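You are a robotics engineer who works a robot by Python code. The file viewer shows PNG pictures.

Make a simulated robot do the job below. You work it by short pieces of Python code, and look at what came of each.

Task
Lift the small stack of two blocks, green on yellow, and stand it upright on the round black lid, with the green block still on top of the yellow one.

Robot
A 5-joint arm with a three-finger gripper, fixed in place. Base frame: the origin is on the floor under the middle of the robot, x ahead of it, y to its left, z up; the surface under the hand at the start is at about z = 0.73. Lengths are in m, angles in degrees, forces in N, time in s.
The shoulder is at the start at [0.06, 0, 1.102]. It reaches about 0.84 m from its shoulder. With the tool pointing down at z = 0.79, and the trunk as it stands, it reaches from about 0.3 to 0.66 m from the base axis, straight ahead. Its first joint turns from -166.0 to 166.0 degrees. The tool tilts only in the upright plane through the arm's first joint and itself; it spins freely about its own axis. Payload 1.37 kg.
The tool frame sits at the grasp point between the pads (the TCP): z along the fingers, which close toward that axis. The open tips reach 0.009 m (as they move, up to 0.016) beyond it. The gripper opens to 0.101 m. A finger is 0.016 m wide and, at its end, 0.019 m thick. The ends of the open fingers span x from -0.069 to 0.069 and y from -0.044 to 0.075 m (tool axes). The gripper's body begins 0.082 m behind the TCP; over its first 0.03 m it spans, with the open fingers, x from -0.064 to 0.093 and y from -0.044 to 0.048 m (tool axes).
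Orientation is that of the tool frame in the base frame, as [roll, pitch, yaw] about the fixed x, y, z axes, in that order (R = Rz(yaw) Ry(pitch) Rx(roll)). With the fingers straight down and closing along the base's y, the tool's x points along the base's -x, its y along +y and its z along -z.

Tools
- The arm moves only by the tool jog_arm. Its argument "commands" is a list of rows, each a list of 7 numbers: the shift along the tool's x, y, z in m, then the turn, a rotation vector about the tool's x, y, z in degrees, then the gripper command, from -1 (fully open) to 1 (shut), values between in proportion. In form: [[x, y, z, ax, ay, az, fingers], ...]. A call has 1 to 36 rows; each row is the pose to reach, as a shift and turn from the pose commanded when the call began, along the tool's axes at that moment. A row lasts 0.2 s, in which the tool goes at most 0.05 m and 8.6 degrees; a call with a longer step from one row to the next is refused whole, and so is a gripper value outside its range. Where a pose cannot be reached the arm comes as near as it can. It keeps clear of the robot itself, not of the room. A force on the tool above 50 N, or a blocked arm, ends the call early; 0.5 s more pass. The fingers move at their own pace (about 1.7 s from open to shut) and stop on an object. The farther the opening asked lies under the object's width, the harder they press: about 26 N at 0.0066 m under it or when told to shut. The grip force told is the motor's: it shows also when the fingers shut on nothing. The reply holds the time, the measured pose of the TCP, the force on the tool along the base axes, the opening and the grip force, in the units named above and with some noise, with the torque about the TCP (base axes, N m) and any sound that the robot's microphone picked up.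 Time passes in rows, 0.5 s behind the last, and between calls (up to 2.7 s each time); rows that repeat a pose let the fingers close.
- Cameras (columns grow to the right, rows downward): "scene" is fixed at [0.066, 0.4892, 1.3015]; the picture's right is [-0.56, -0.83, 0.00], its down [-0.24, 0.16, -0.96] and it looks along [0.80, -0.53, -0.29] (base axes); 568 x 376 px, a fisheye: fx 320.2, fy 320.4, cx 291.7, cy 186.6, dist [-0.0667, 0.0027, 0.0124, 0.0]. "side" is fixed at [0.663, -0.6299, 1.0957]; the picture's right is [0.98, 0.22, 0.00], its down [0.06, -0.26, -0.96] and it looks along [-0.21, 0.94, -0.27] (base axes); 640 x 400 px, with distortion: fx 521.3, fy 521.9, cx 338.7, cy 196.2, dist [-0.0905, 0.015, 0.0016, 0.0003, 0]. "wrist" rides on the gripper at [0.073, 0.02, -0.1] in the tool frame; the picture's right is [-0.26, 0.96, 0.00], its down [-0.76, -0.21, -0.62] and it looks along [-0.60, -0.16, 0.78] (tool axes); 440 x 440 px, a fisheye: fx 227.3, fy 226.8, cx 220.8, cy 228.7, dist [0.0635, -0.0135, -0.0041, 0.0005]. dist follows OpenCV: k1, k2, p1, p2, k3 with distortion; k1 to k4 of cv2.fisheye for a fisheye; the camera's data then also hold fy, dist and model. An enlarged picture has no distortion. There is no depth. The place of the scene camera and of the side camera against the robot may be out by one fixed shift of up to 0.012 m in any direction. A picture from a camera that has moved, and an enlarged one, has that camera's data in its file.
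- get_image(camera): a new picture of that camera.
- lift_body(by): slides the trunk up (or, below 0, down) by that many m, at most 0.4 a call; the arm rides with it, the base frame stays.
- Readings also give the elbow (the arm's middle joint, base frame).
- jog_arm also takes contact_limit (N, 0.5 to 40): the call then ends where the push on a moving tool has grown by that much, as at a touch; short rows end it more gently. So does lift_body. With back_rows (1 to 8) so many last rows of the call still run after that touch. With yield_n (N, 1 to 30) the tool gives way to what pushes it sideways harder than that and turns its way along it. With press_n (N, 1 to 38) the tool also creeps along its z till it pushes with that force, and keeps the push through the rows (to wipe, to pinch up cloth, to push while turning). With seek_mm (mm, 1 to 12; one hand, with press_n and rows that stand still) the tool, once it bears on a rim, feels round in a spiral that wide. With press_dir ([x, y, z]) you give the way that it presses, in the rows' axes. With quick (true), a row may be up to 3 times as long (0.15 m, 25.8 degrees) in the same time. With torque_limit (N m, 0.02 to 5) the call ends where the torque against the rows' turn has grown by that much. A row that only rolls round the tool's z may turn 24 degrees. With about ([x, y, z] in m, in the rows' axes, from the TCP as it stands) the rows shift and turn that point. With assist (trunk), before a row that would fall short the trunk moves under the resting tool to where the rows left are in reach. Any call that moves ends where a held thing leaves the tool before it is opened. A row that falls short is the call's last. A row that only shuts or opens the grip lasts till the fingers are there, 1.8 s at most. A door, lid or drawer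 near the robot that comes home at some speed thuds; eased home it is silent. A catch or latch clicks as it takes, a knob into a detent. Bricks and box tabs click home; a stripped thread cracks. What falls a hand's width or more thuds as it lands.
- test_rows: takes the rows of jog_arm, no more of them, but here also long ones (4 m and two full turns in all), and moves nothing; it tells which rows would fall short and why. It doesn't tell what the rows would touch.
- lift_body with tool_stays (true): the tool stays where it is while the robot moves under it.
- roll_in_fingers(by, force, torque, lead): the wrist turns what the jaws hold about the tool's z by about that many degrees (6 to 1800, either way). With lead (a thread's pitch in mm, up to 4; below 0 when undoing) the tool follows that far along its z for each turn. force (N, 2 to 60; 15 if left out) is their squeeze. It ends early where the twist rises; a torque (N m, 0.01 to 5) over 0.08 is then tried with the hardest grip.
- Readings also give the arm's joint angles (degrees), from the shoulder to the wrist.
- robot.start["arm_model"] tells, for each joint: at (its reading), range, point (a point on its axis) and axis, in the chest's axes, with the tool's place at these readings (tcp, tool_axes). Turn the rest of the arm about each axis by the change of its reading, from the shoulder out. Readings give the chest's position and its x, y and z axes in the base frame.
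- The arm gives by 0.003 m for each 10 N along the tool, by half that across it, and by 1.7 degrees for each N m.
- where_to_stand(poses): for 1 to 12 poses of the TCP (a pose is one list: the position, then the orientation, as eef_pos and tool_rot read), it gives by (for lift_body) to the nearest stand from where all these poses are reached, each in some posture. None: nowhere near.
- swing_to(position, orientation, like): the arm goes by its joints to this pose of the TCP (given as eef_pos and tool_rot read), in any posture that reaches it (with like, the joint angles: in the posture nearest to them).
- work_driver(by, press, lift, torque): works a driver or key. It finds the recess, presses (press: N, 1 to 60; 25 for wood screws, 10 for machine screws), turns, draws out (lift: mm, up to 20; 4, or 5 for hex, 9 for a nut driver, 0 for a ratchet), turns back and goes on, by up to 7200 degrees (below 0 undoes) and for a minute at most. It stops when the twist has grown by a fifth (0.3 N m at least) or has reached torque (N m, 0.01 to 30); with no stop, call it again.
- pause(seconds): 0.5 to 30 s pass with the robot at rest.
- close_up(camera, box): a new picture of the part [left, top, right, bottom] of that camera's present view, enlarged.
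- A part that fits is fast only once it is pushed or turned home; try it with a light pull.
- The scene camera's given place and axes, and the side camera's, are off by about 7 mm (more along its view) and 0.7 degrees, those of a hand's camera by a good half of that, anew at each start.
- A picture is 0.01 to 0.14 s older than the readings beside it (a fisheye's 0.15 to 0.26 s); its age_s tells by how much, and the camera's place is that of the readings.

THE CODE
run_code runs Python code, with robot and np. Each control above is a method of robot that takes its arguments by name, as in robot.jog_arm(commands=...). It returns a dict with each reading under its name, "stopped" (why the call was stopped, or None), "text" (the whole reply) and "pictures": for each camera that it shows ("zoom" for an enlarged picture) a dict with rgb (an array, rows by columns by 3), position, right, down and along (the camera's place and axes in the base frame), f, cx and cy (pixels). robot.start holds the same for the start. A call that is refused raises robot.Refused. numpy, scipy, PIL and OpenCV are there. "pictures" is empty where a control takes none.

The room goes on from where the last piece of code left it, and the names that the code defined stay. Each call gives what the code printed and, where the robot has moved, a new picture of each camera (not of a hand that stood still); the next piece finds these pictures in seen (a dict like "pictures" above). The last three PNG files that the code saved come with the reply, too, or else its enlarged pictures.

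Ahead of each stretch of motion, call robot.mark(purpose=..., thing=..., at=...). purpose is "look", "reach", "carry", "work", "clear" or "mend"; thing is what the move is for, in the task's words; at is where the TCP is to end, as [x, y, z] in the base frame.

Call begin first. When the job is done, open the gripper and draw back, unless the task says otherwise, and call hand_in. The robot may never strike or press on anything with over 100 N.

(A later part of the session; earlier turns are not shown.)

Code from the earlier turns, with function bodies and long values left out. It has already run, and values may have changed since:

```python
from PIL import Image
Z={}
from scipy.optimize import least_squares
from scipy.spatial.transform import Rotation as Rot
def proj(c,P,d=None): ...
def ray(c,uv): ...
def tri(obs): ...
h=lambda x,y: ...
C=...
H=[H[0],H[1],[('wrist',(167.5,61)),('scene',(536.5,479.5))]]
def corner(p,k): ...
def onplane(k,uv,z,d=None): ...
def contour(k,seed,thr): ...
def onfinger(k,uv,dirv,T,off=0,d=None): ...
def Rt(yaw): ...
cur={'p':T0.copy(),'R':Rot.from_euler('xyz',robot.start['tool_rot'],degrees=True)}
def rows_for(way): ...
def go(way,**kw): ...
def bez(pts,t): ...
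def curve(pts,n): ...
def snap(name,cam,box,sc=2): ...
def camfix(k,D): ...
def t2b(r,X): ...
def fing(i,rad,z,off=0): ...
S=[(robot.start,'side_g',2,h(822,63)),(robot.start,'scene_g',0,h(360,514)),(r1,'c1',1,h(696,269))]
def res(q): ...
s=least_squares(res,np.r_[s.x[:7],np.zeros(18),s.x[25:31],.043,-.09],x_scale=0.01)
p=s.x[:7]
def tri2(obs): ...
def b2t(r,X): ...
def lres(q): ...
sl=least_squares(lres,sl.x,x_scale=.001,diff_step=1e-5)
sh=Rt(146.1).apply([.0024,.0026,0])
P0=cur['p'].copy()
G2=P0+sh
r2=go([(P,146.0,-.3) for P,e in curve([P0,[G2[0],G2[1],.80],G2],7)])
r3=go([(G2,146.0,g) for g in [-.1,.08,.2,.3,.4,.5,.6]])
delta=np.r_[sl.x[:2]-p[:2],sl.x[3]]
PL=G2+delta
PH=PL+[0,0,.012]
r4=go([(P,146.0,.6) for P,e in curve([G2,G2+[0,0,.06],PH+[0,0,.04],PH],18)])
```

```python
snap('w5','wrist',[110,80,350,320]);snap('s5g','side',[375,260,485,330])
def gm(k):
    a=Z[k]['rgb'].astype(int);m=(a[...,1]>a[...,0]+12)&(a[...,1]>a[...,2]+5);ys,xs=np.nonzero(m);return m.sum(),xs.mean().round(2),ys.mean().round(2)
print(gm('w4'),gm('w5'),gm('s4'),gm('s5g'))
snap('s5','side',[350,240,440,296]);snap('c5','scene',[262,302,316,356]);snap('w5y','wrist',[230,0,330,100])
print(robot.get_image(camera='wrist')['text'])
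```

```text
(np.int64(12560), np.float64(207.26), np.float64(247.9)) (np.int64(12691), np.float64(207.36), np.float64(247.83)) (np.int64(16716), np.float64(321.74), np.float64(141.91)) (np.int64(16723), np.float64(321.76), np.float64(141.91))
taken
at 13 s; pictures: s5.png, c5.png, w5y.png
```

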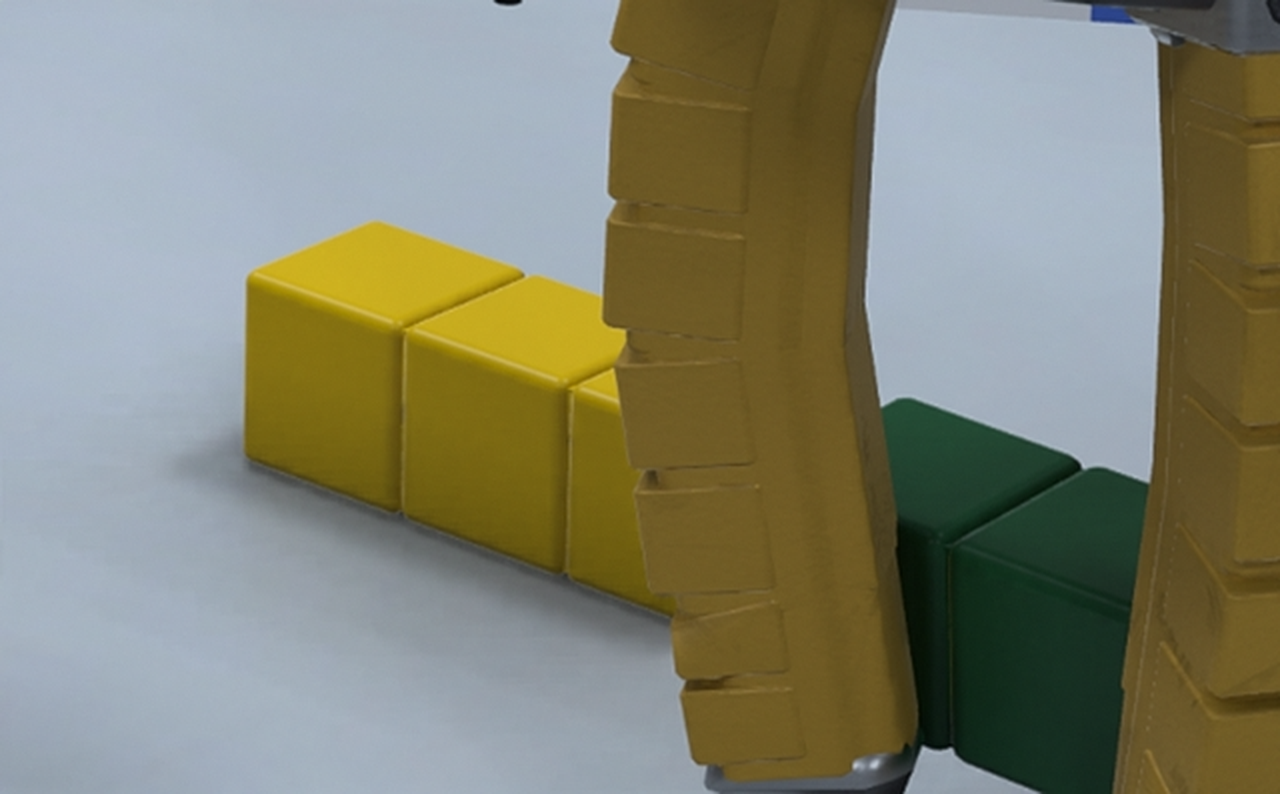

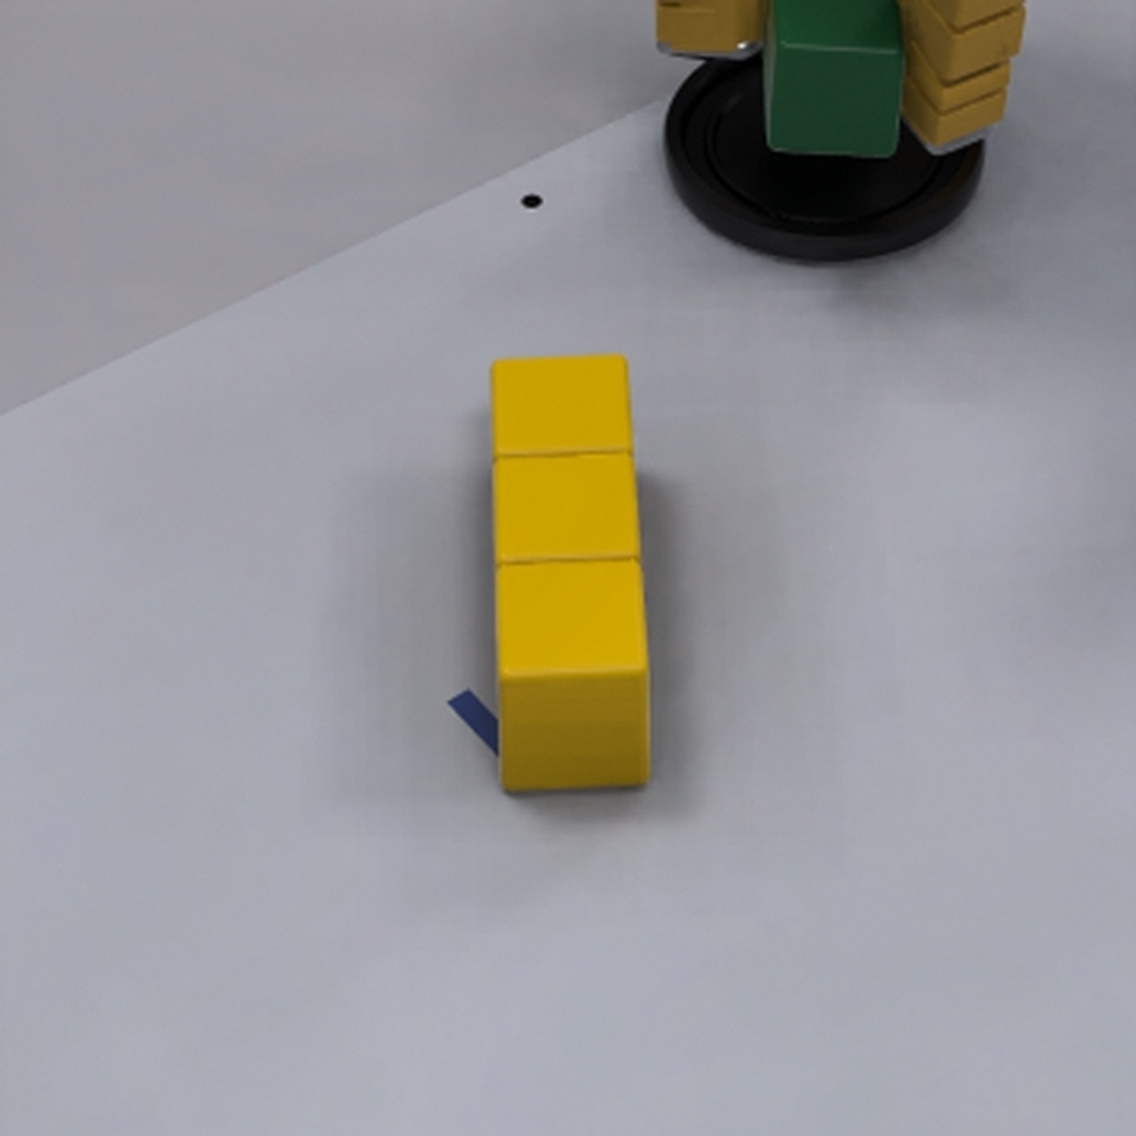

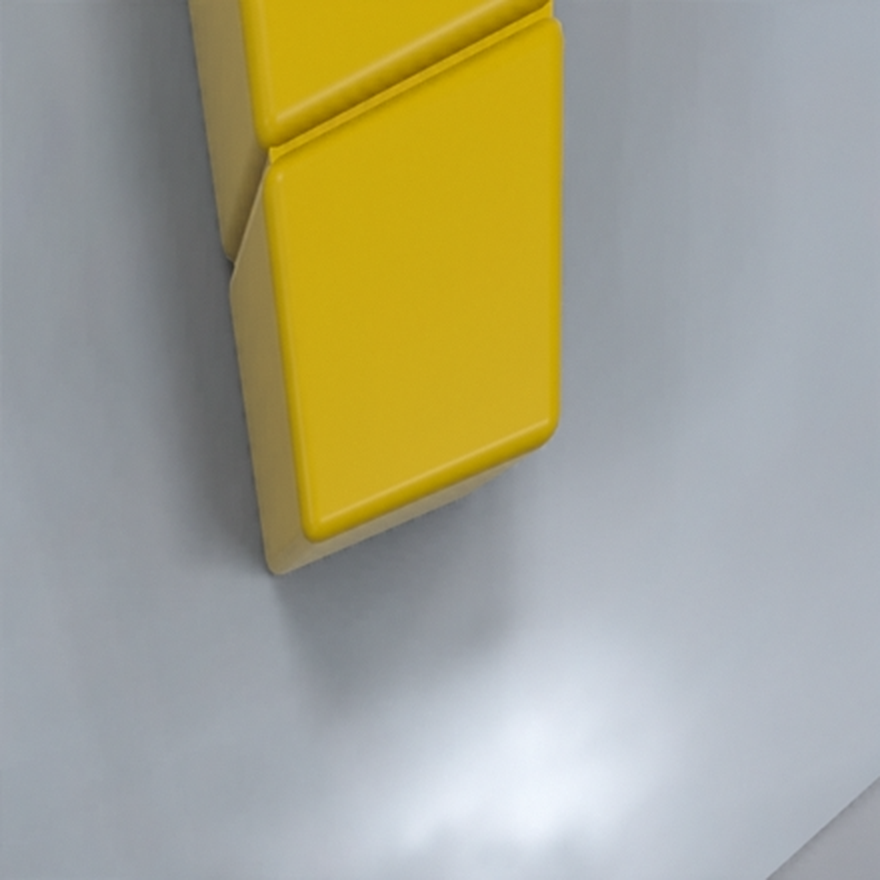

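```python
for k,uv in {(-1,-1,2):(300,440),(-1,1,2):(470,395),(1,-1,2):(426,751),(1,1,2):(543,730),(-1,-1,0):(330,327),(-1,1,0):(452,292)}.items(): C[k].append(('w2',h(*uv)))
H[0]+=[('w2',h(576.5,796)),('w4',h(669.5,320.5))]
S+=[(r2,'c2',1,h(741.5,336))]
s=least_squares(res,s.x,x_scale=0.01)
p_old=p.copy();lid_old=sl.x.copy()
p=s.x[:7];D=s.x[7:25].reshape(3,6)
print(p.round(4),np.degrees(p[3]),s.cost,s.x[31:]);print(D.round(4))
sl=least_squares(lres,sl.x,x_scale=.001,diff_step=1e-5);print('lid',sl.x.round(4),np.std(sl.fun))
dims=np.array([p[4],p[5],p[6]])
def fitbox(obs,x0,flat=False):
    cf={k:camfix(k,D) for k in obs}
    def f(q):
        R=Rot.from_euler('xyz',q[3:],degrees=True);r=[]
        for k,o in obs.items():
            for c,uv in o.items(): r+=list(proj(cf[k],q[:3]+R.apply(np.array([c[0]/2,c[1]/2,c[2]])*dims))-h(*uv))
        if flat: r+=[q[3]*50,q[4]*50]
        return np.array(r)
    o=least_squares(f,x0,x_scale=[.001]*3+[1]*3);print(o.x.round(4),'rms',np.std(o.fun).round(2));return o.x
Y=fitbox({'s5':{(-1,-1,1):(246,273),(-1,1,1):(376,219),(-1,-1,0):(244,460),(-1/3,-1,1):(406,328),(1/3,-1,1):(571,386),(1/3,-1,0):(567,576)},
 'c5':{(1,1,1):(490,359),(1,-1,1):(627,352),(-1,1,1):(498,673),(-1,-1,1):(649,667),(-1,1,0):(502,792),(-1,-1,0):(650,785)}},[.57,.16,.73,0,0,-32],True)
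Gr=fitbox({'w4':{(-1,-1,1):(298,395),(-1,1,1):(448,357),(1,-1,1):(414,698),(1,1,1):(524,683),(-1,-1,0):(324,340),(-1,1,0):(452,307)},
 'c4':{(1,1,1):(499,432),(-1,1,1):(508,657),(-1,-1,1):(640,660),(-1,1,0):(503,766),(-1,-1,0):(632,772)},
 's4':{(-1,1,1):(452,90),(1,1,1):(920,258),(1,1,0):(918,428),(1,-1,0):(803,502)}},[.64,.06,.76,0,0,-34])
print('green bottom centre in tool',b2t(r4,Gr[:3]),' stack bottom at first grip',b2t(r3,p[:3]))
def onx(r,k,uv,x):
    P,d=ray(camfix(k,D),h(*uv));R=Rot.from_euler('xyz',r['tool_rot'],degrees=True).inv();Pt=R.apply(P-r['eef_pos']);dt=R.apply(d);return (Pt+dt*(x-Pt[0])/dt[0]).round(4)
for nm,rr,k,pts in [('open',r2,'c2',[(289,598),(289,680),(385,700)]),('grip1',r3,'c3',[(367,616),(377,688),(470,705)]),('now',r4,'c4',[(391,588),(393,656),(480,674)])]:
    print(nm,[onx(rr,k,uv,.005) for uv in pts])
snap('f1','scene',[288,280,324,316]);snap('f2','wrist',[230,170,310,250]);
a=Z['c3']['rgb'][250:450,150:420];Image.fromarray(a).resize((1080,800),Image.LANCZOS).save('f3.png')
```

```text
[ 0.5387  0.1778  0.7264 -0.592   0.0739  0.0243  0.0247] -33.92038056027576 45.367879649665355 [ 0.0460668  -0.08680175]
[[ 0.0082 -0.0037 -0.0088  0.0006  0.001   0.0046]
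 [-0.005   0.0046 -0.0047  0.0095 -0.0067  0.0001]
 [-0.0007  0.001  -0.0044  0.0052 -0.0066 -0.006 ]]
lid [0.6445 0.0578 0.0321 0.0065 0.7262] 0.5877184590206468
[ 5.71400e-01  1.68000e-01  7.26300e-01  6.00000e-04 -6.00000e-04
 -3.09289e+01] rms 0.93
[  0.644    0.0585   0.756    2.9207  -0.3508 -34.2886] rms 1.8
green bottom centre in tool [0.0007 0.0068 0.0158]  stack bottom at first grip [0.001  0.0048 0.0286]
open [array([ 0.005 ,  0.0545, -0.003 ]), array([0.005 , 0.0551, 0.015 ]), array([0.005 , 0.0381, 0.0197])]
grip1 [array([0.005 , 0.0397, 0.001 ]), array([0.005 , 0.0383, 0.0169]), array([0.005 , 0.0217, 0.0209])]
now [array([ 0.005 ,  0.0401, -0.0019]), array([0.005 , 0.0399, 0.014 ]), array([0.005 , 0.0225, 0.0184])]
at 13 s; pictures: f1.png, f2.png, f3.png
```

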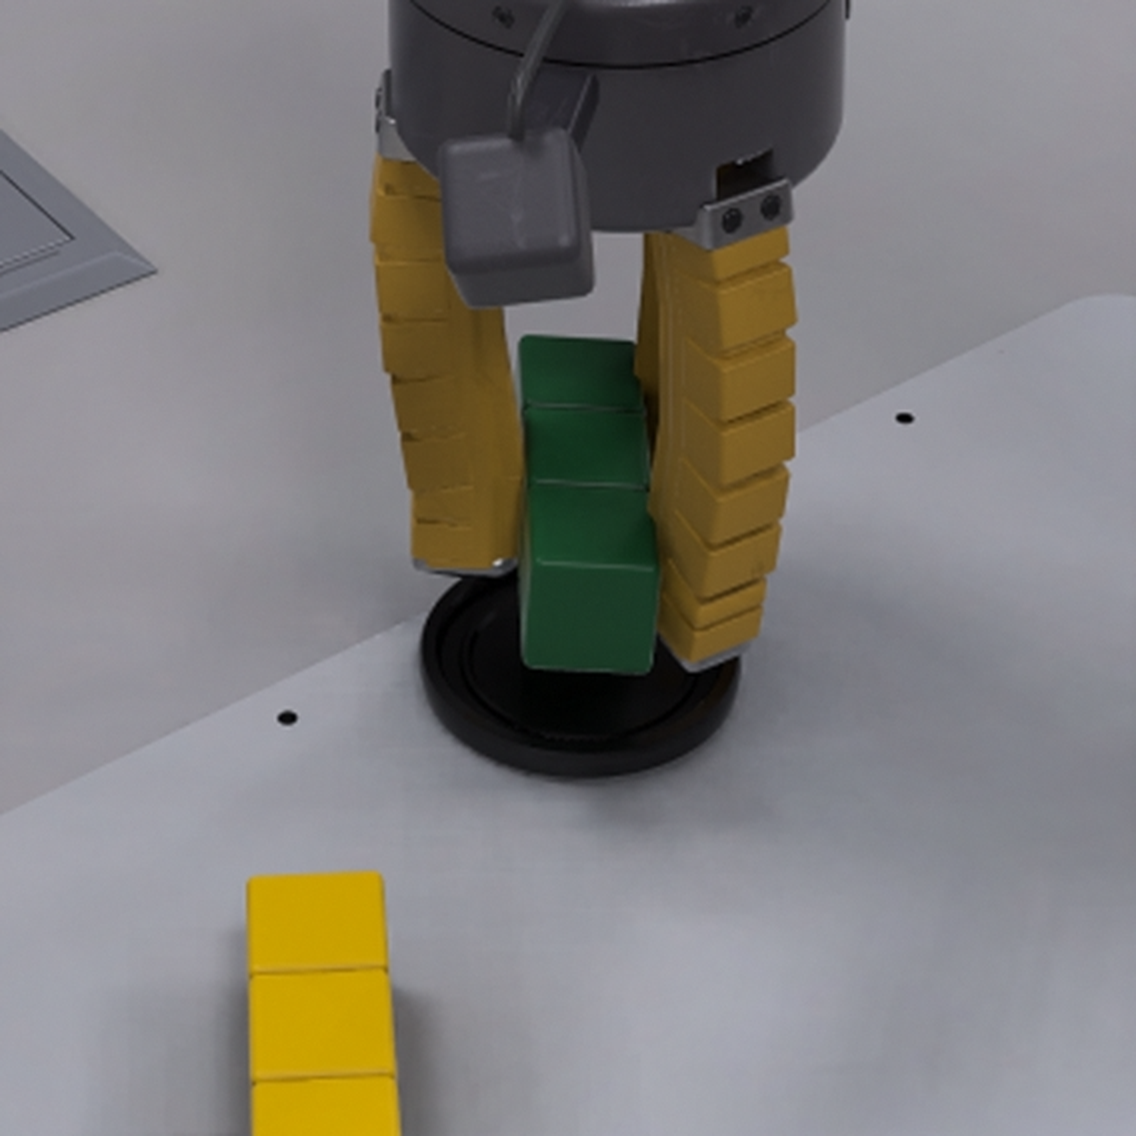

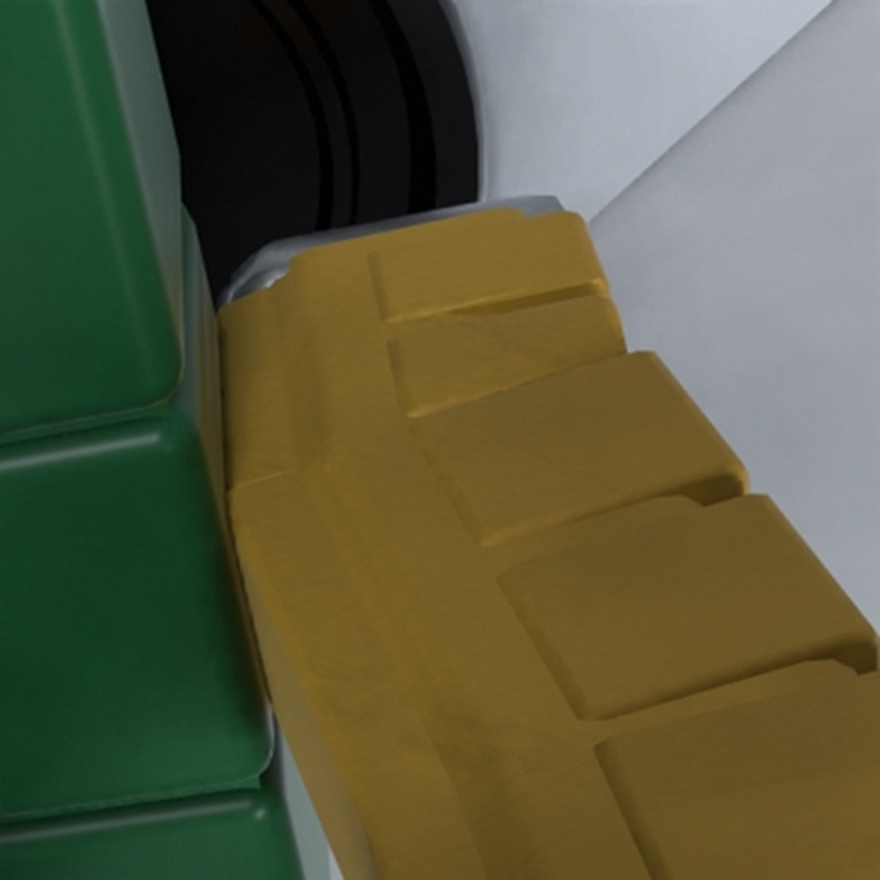

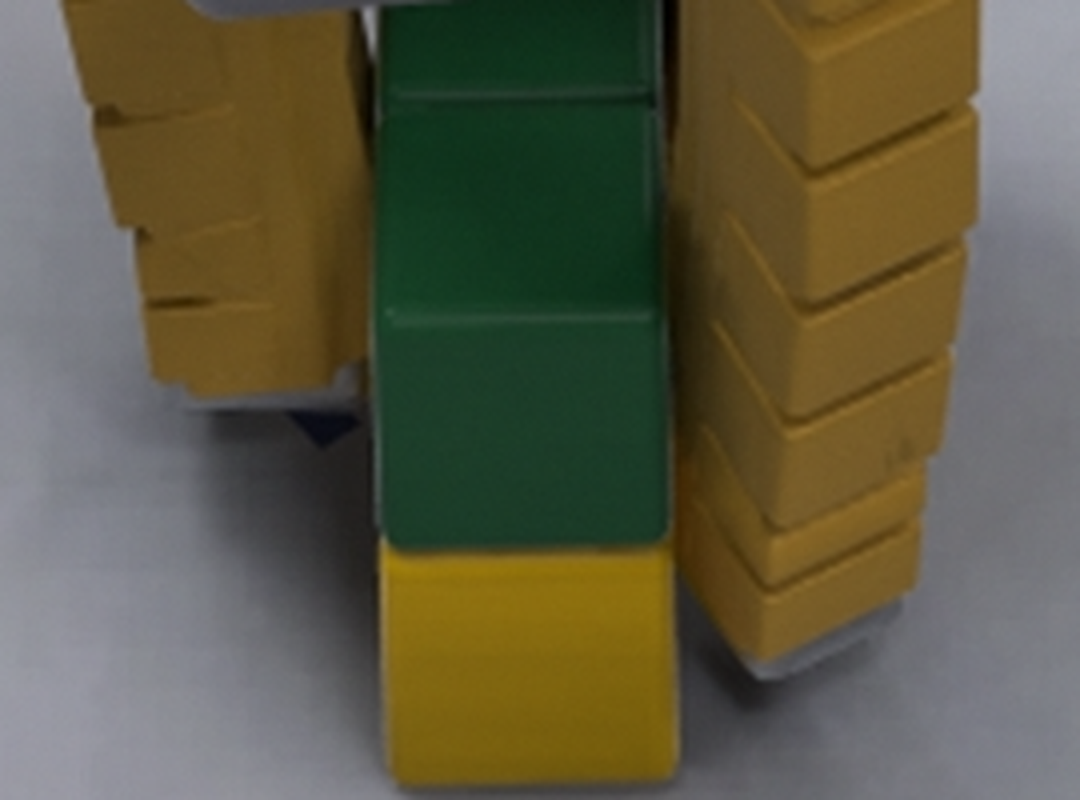

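```python
yw=149.3
off=b2t(r4,Gr[:3])
T=np.array([Y[0],Y[1],Y[2]+dims[2]+.0006])-Rt(yw).apply(off)-[.001,-.0004,0]
print(T)
TH=T+[0,0,.008];P0=cur['p'].copy()
robot.mark(purpose='mend',thing='green block, back onto the yellow block',at=T.round(4).tolist())
r5=go([(P,146+(yw-146)*e,.6) for P,e in curve([P0,P0+[0,0,.025],TH+[0,0,.025],TH],12)])
snap('s6','side',[345,225,445,288]);snap('c6','scene',[262,298,316,352]);snap('w6','wrist',[110,80,350,320])
```

```text
[0.56754222 0.16215746 0.76743899]
time_s: 16.1
eef_pos: [0.5687, 0.1606, 0.7758]
tool_rot: [-180.0, 0.1, 149.4]
contact_force: [-0.7, -0.2, -1.6]
torque: [0.01, 0.0, 0.01]
grip_width: 0.0287
gripper_force: 28.3
joint angles: [-17.5, 70.3, 0.0, 67.5, 0.0, 42.2, 48.2]
elbow: [0.3754, 0.1021, 1.1805]
joints allow a turn about the tool's z of: [120.0, -220.0]
trunk travel left (down, up): [-0.501, 0.089]
chest position: [0.0012, 0.0008, 1.1014]
chest axes: [[1.0, 0.0, -0.0005], [0.0, 1.0, -0.0012], [0.0005, 0.0012, 1.0]]
at 16 s; pictures: scene, wrist, side, s6.png, c6.png, w6.png
```

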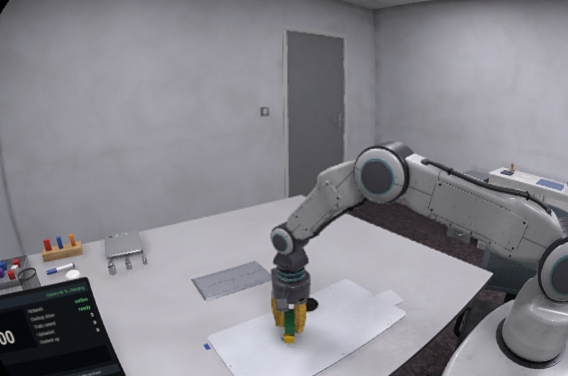

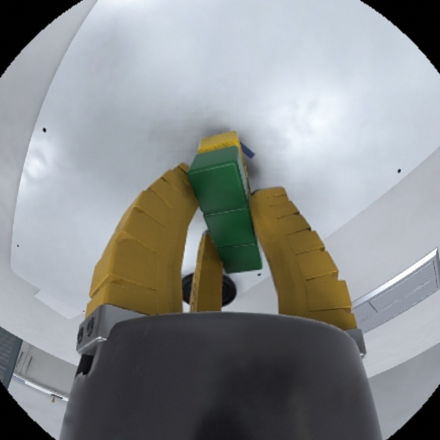

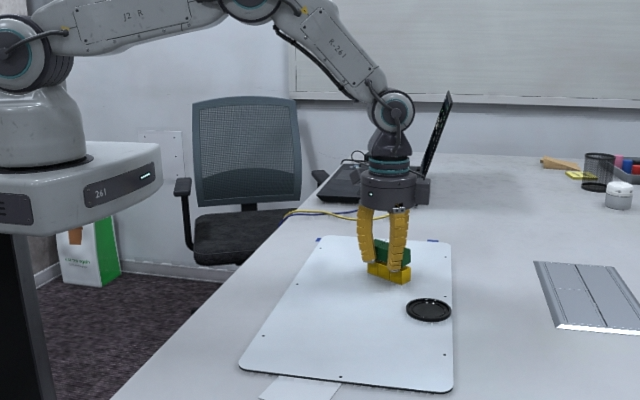

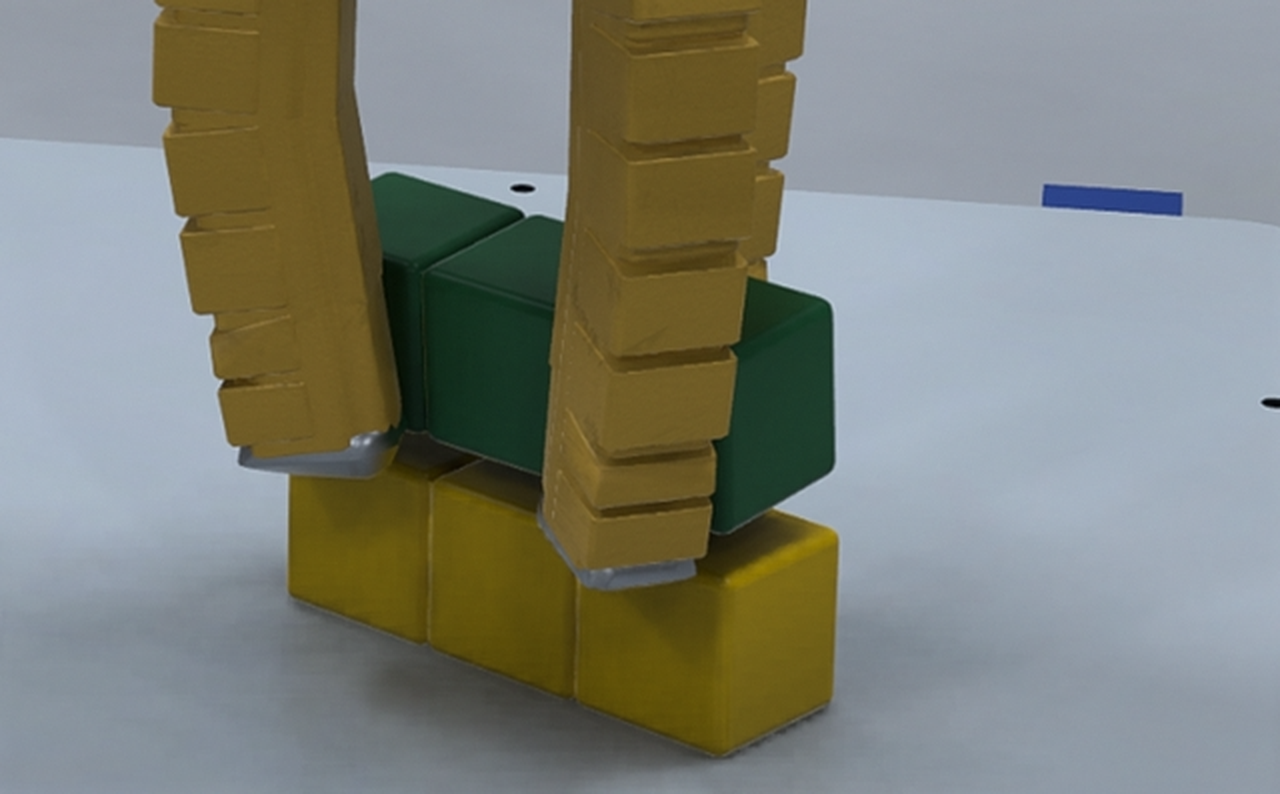

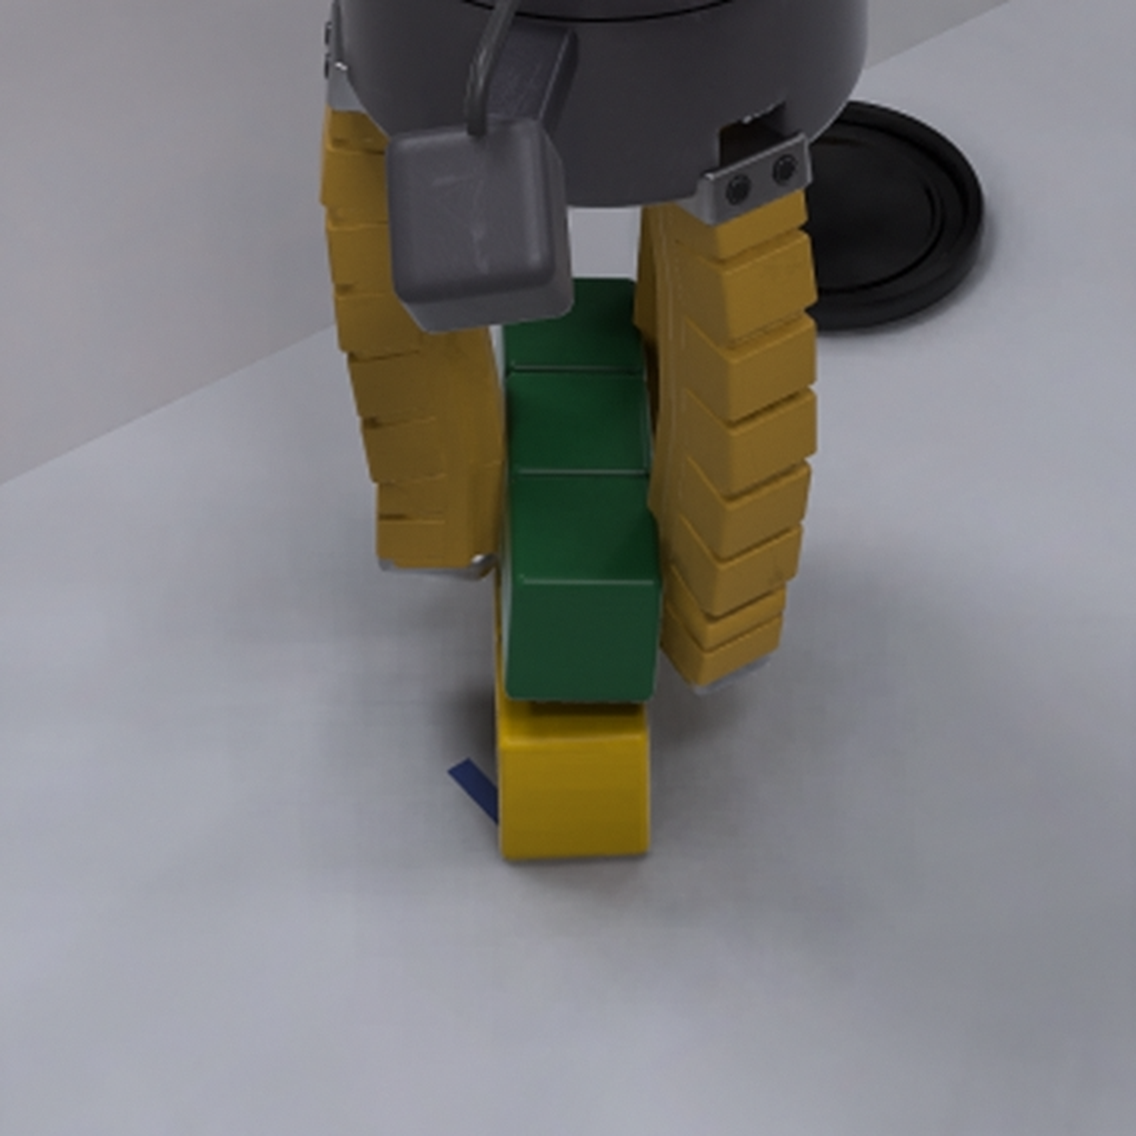

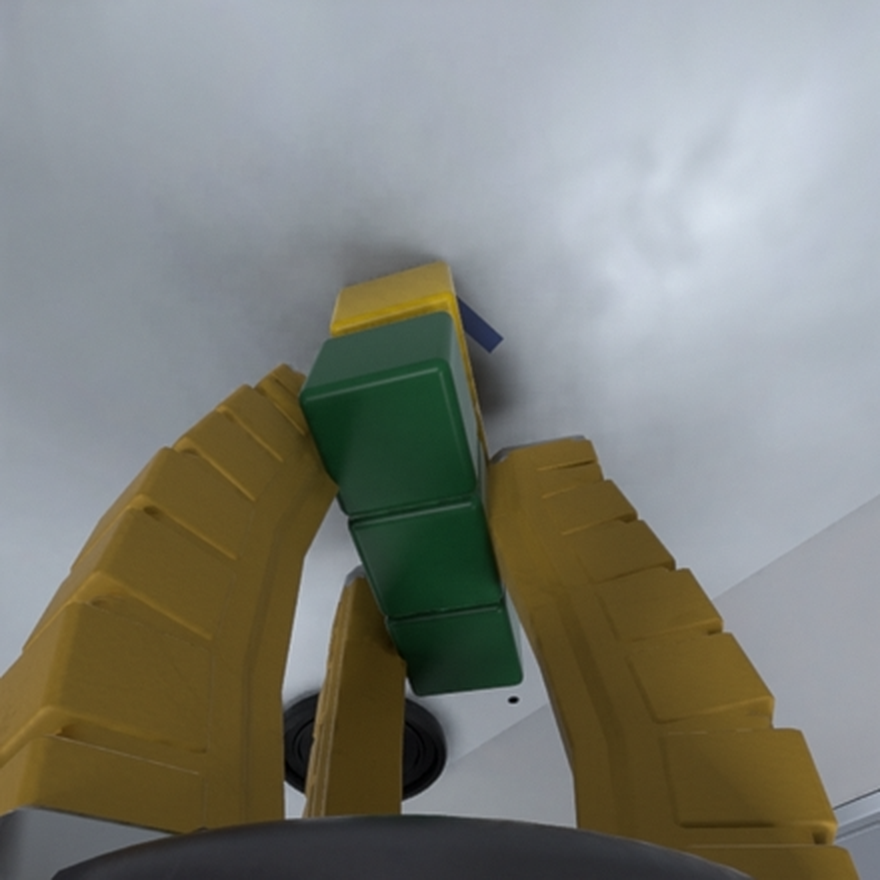

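```python
T=T+Rt(yw).apply([0,.001,0])
r6=go([(T+[0,0,dz],yw,.6) for dz in [.005,.003,.0015,.0005,-.0003]],contact_limit=3)
snap('s7','side',[345,225,445,288]);snap('c7','scene',[262,298,316,352])
```

```text
time_s: 17.6
eef_pos: [0.5683, 0.1632, 0.7712]
tool_rot: [-180.0, 0.1, 149.4]
contact_force: [-0.1, 0.2, 0.1]
torque: [-0.02, 0.0, 0.01]
grip_width: 0.0287
gripper_force: 28.4
joint angles: [-17.6, 71.2, 0.0, 66.6, 0.0, 42.2, 48.3]
elbow: [0.3739, 0.0973, 1.1746]
joints allow a turn about the tool's z of: [120.0, -220.0]
trunk travel left (down, up): [-0.501, 0.089]
chest position: [0.0012, 0.0008, 1.1013]
chest axes: [[1.0, 0.0, -0.0005], [0.0, 1.0, -0.0012], [0.0005, 0.0012, 1.0]]
stopped in row 5: the force on the tool changed by as much as was asked; the commanded pose now lies on the row's line, as far along as the tool got
at 18 s; pictures: scene, wrist, side, s7.png, c7.png
```

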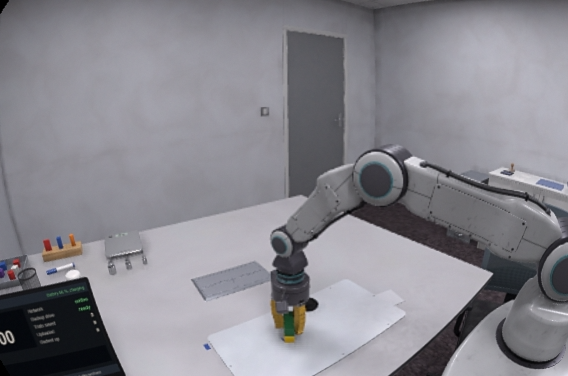

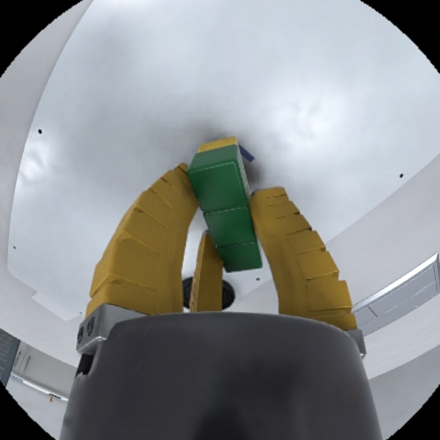

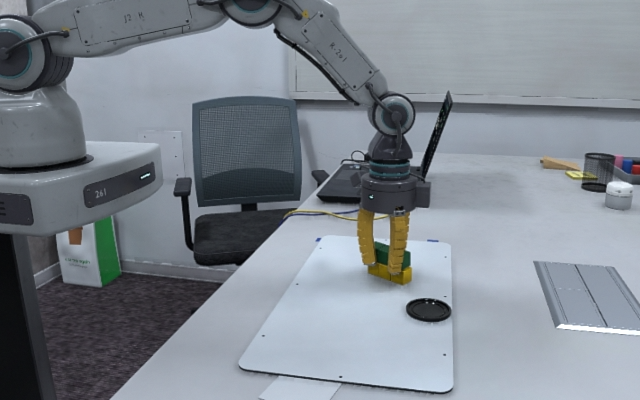

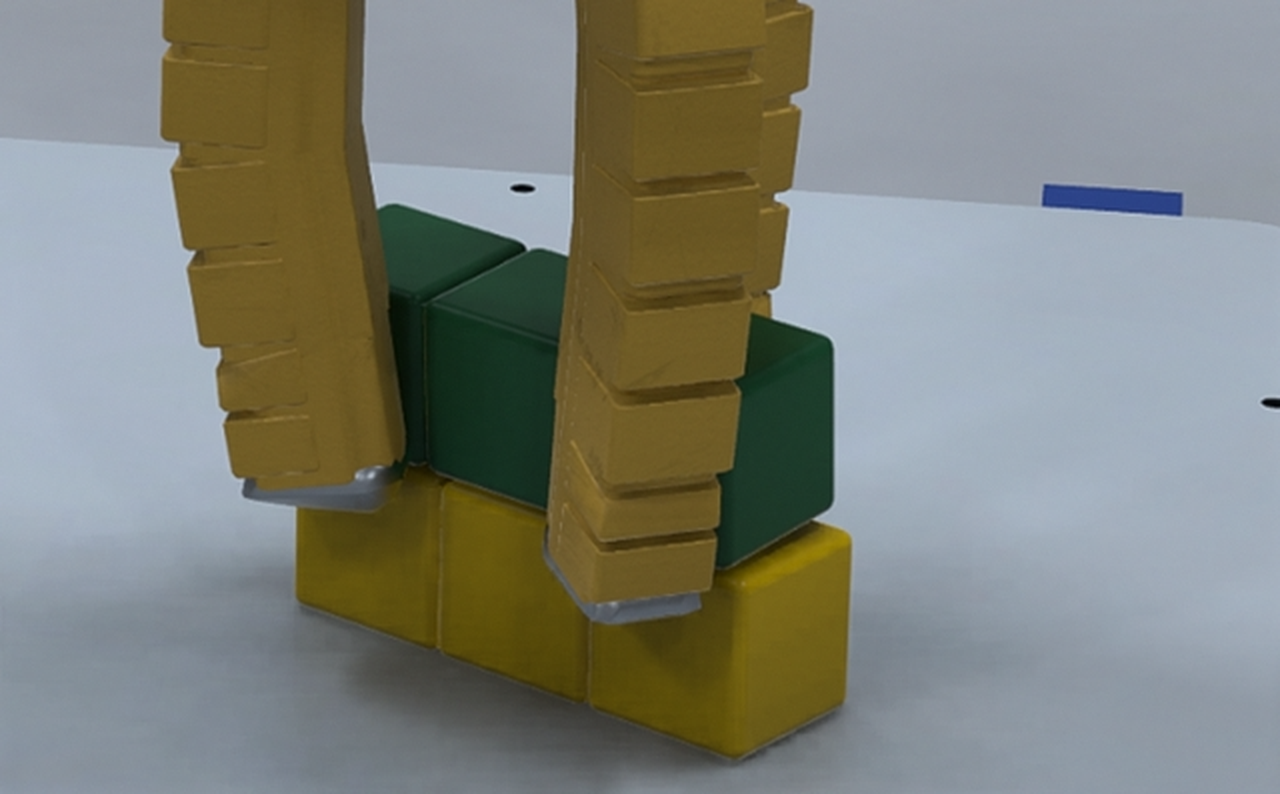

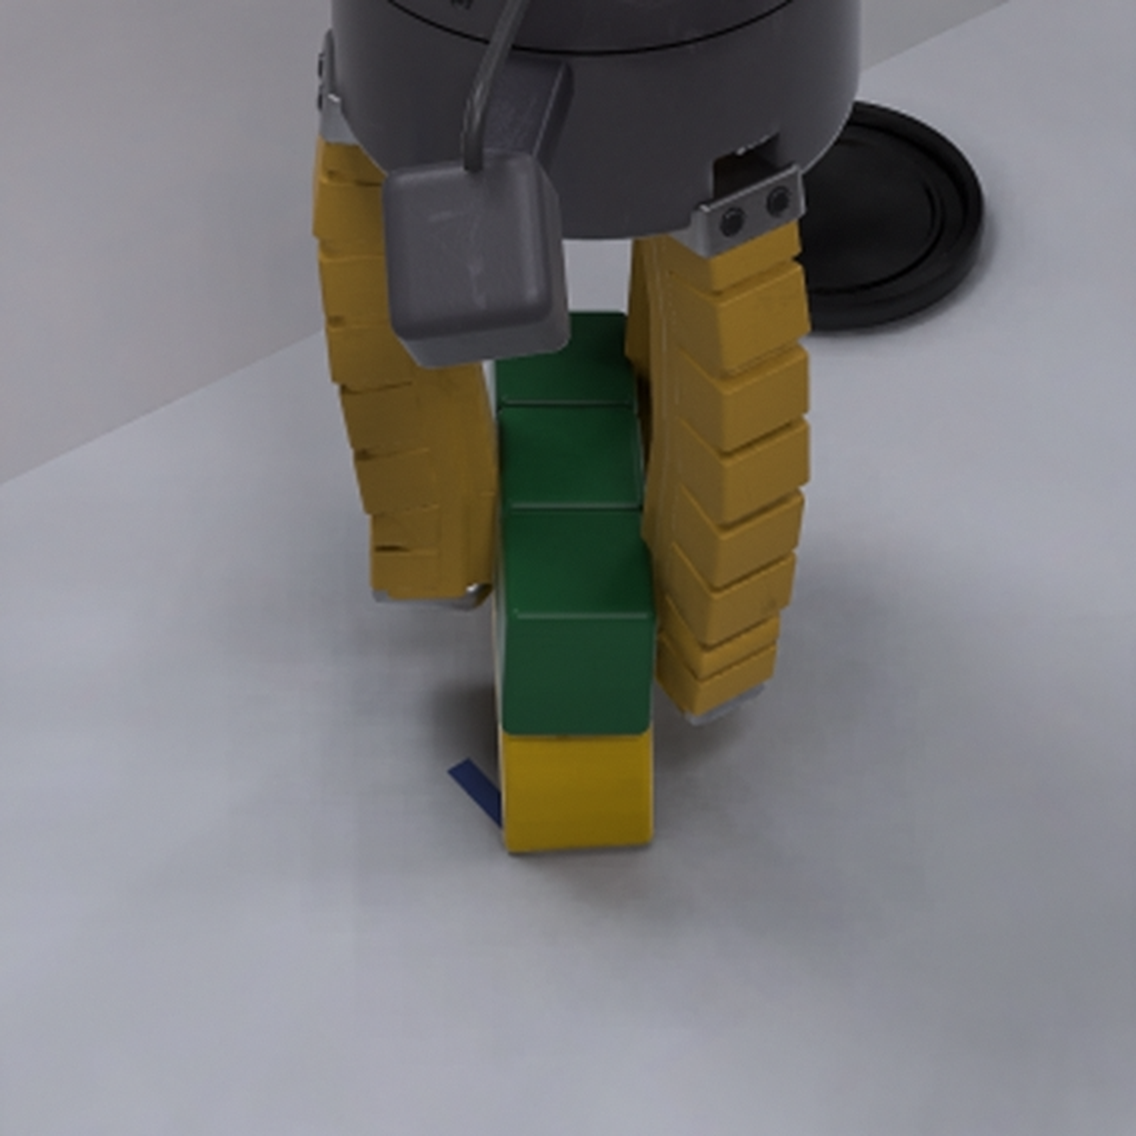

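```python
Y=fitbox({'s7':{(-1,-1,0):(295,602),(-1/3,-1,0):(438,652),(1/3,-1,0):(587,705),(1,-1,0):(737,763),(1,1,0):(846,703),(1,1,1):(852,534),(1,-1,1):(741,587)},
 'c7':{(-1,1,0):(506,855),(-1,-1,0):(653,845)}},[.57,.16,.73,0,0,-32],True)
Gr=fitbox({'c7':{(1,-1,1):(628,311),(-1,1,1):(506,614),(-1,-1,1):(655,613),(-1,1,0):(501,735),(-1,-1,0):(650,737)},
 's7':{(-1,1,1):(393,201),(1,1,1):(834,339),(1,1,0):(835,508),(1,-1,0):(724,572),(-1/3,-1,0):(427,470),(-1/3,-1,1):(426,303),(-1/3,1,1):(533,245)}},[.57,.16,.76,0,0,-34])
print(b2t(r6,Gr[:3]),b2t(r6,Y[:3]))
for o in [[('s7',h(250,496)),('c7',h(728,712))],]:
    X,e=tri2(o);print('outer cap edge',X,b2t(r6,X),e)
# lowest silhouette of the near-left fingertip, in its own plane
for uv in [(372,512),(404,455),(250,498)]:
  for o in (0,.005):
    P,d=ray(camfix('s7',D),h(*uv));Pt=b2t(r6,P);dt=b2t(r6,P+d)-Pt;n=np.array([-.5,-.866,0]);print(uv,o,(Pt+dt*(o-Pt@n)/(dt@n)).round(4))
print(onx(r6,'c7',(468,610),0),onx(r6,'c7',(468,610),0.005))
```

```text
[ 5.72700e-01  1.67000e-01  7.26500e-01  3.00000e-04  1.80000e-03
 -3.03296e+01] rms 0.95
[  0.5704   0.1687   0.7523   3.4861   0.0541 -30.5653] rms 1.25
[0.001  0.0058 0.0189] [-0.0018  0.0055  0.0447]
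outer cap edge [0.53154335 0.16081904 0.74808903] [ 0.0305 -0.0208  0.0231] [0.0008, 0.0008]
(372, 512) 0 [ 0.0186 -0.0108  0.0255]
(372, 512) 0.005 [ 0.0154 -0.0147  0.0233]
(404, 455) 0 [ 0.015  -0.0087  0.017 ]
(404, 455) 0.005 [ 0.0118 -0.0126  0.0149]
(250, 498) 0 [ 0.0329 -0.019   0.025 ]
(250, 498) 0.005 [ 0.0296 -0.0229  0.0229]
[0.     0.0227 0.0266] [0.005  0.0227 0.022 ]
at 18 s; pictures: none, as the robot has not moved
```

```python
yw=149.5
P1=cur['p']+Rt(yw).apply([-.0022,0,.0005])
robot.mark(purpose='mend',thing='green block, back onto the yellow block',at=P1.round(4).tolist())
r7=go([(P1,yw,.6),(P1,yw,.42),(P1,yw,.3),(P1,yw,-.05)])
P2=P1+Rt(yw).apply([0,.0008,0]);P2[2]=.7518
robot.mark(purpose='mend',thing='yellow block of the stack',at=P2.round(4).tolist())
r8=go([(P1+(P2-P1)*e,yw,-.05) for e in [.25,.5,.72,.88,.96,1]],contact_limit=3)
snap('s8','side',[345,230,445,293]);snap('c8','scene',[262,298,316,352]);snap('w8','wrist',[110,80,350,320])
```

```text
time_s: 18.8
eef_pos: [0.5707, 0.1611, 0.7697]
tool_rot: [-179.9, 0.0, 149.4]
contact_force: [0.4, -0.4, -0.5]
mean force: [0.07, 0.17, 0.31]
torque: [-0.03, 0.01, 0.01]
grip_width: 0.0524
gripper_force: 2.8
joint angles: [-17.5, 71.5, 0.0, 65.9, 0.0, 42.7, 48.1]
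elbow: [0.3774, 0.0966, 1.1746]
joints allow a turn about the tool's z of: [120.0, -220.0]
trunk travel left (down, up): [-0.501, 0.089]
chest position: [0.0012, 0.0008, 1.1014]
chest axes: [[1.0, 0.0, -0.0004], [0.0, 1.0, -0.0012], [0.0004, 0.0012, 1.0]]
time_s: 20.2
eef_pos: [0.5713, 0.1639, 0.7506]
tool_rot: [-179.9, 0.0, 149.4]
contact_force: [-0.2, 0.2, 0.0]
torque: [0.0, -0.03, 0.01]
grip_width: 0.0524
gripper_force: 2.4
joint angles: [-17.5, 74.3, 0.0, 64.0, 0.0, 41.9, 48.2]
elbow: [0.3757, 0.1006, 1.1604]
joints allow a turn about the tool's z of: [120.0, -220.0]
trunk travel left (down, up): [-0.501, 0.089]
chest position: [0.0012, 0.0008, 1.1014]
chest axes: [[1.0, 0.0, -0.0005], [0.0, 1.0, -0.0012], [0.0005, 0.0012, 1.0]]
at 20 s; pictures: scene, wrist, side, s8.png, c8.png, w8.png
```

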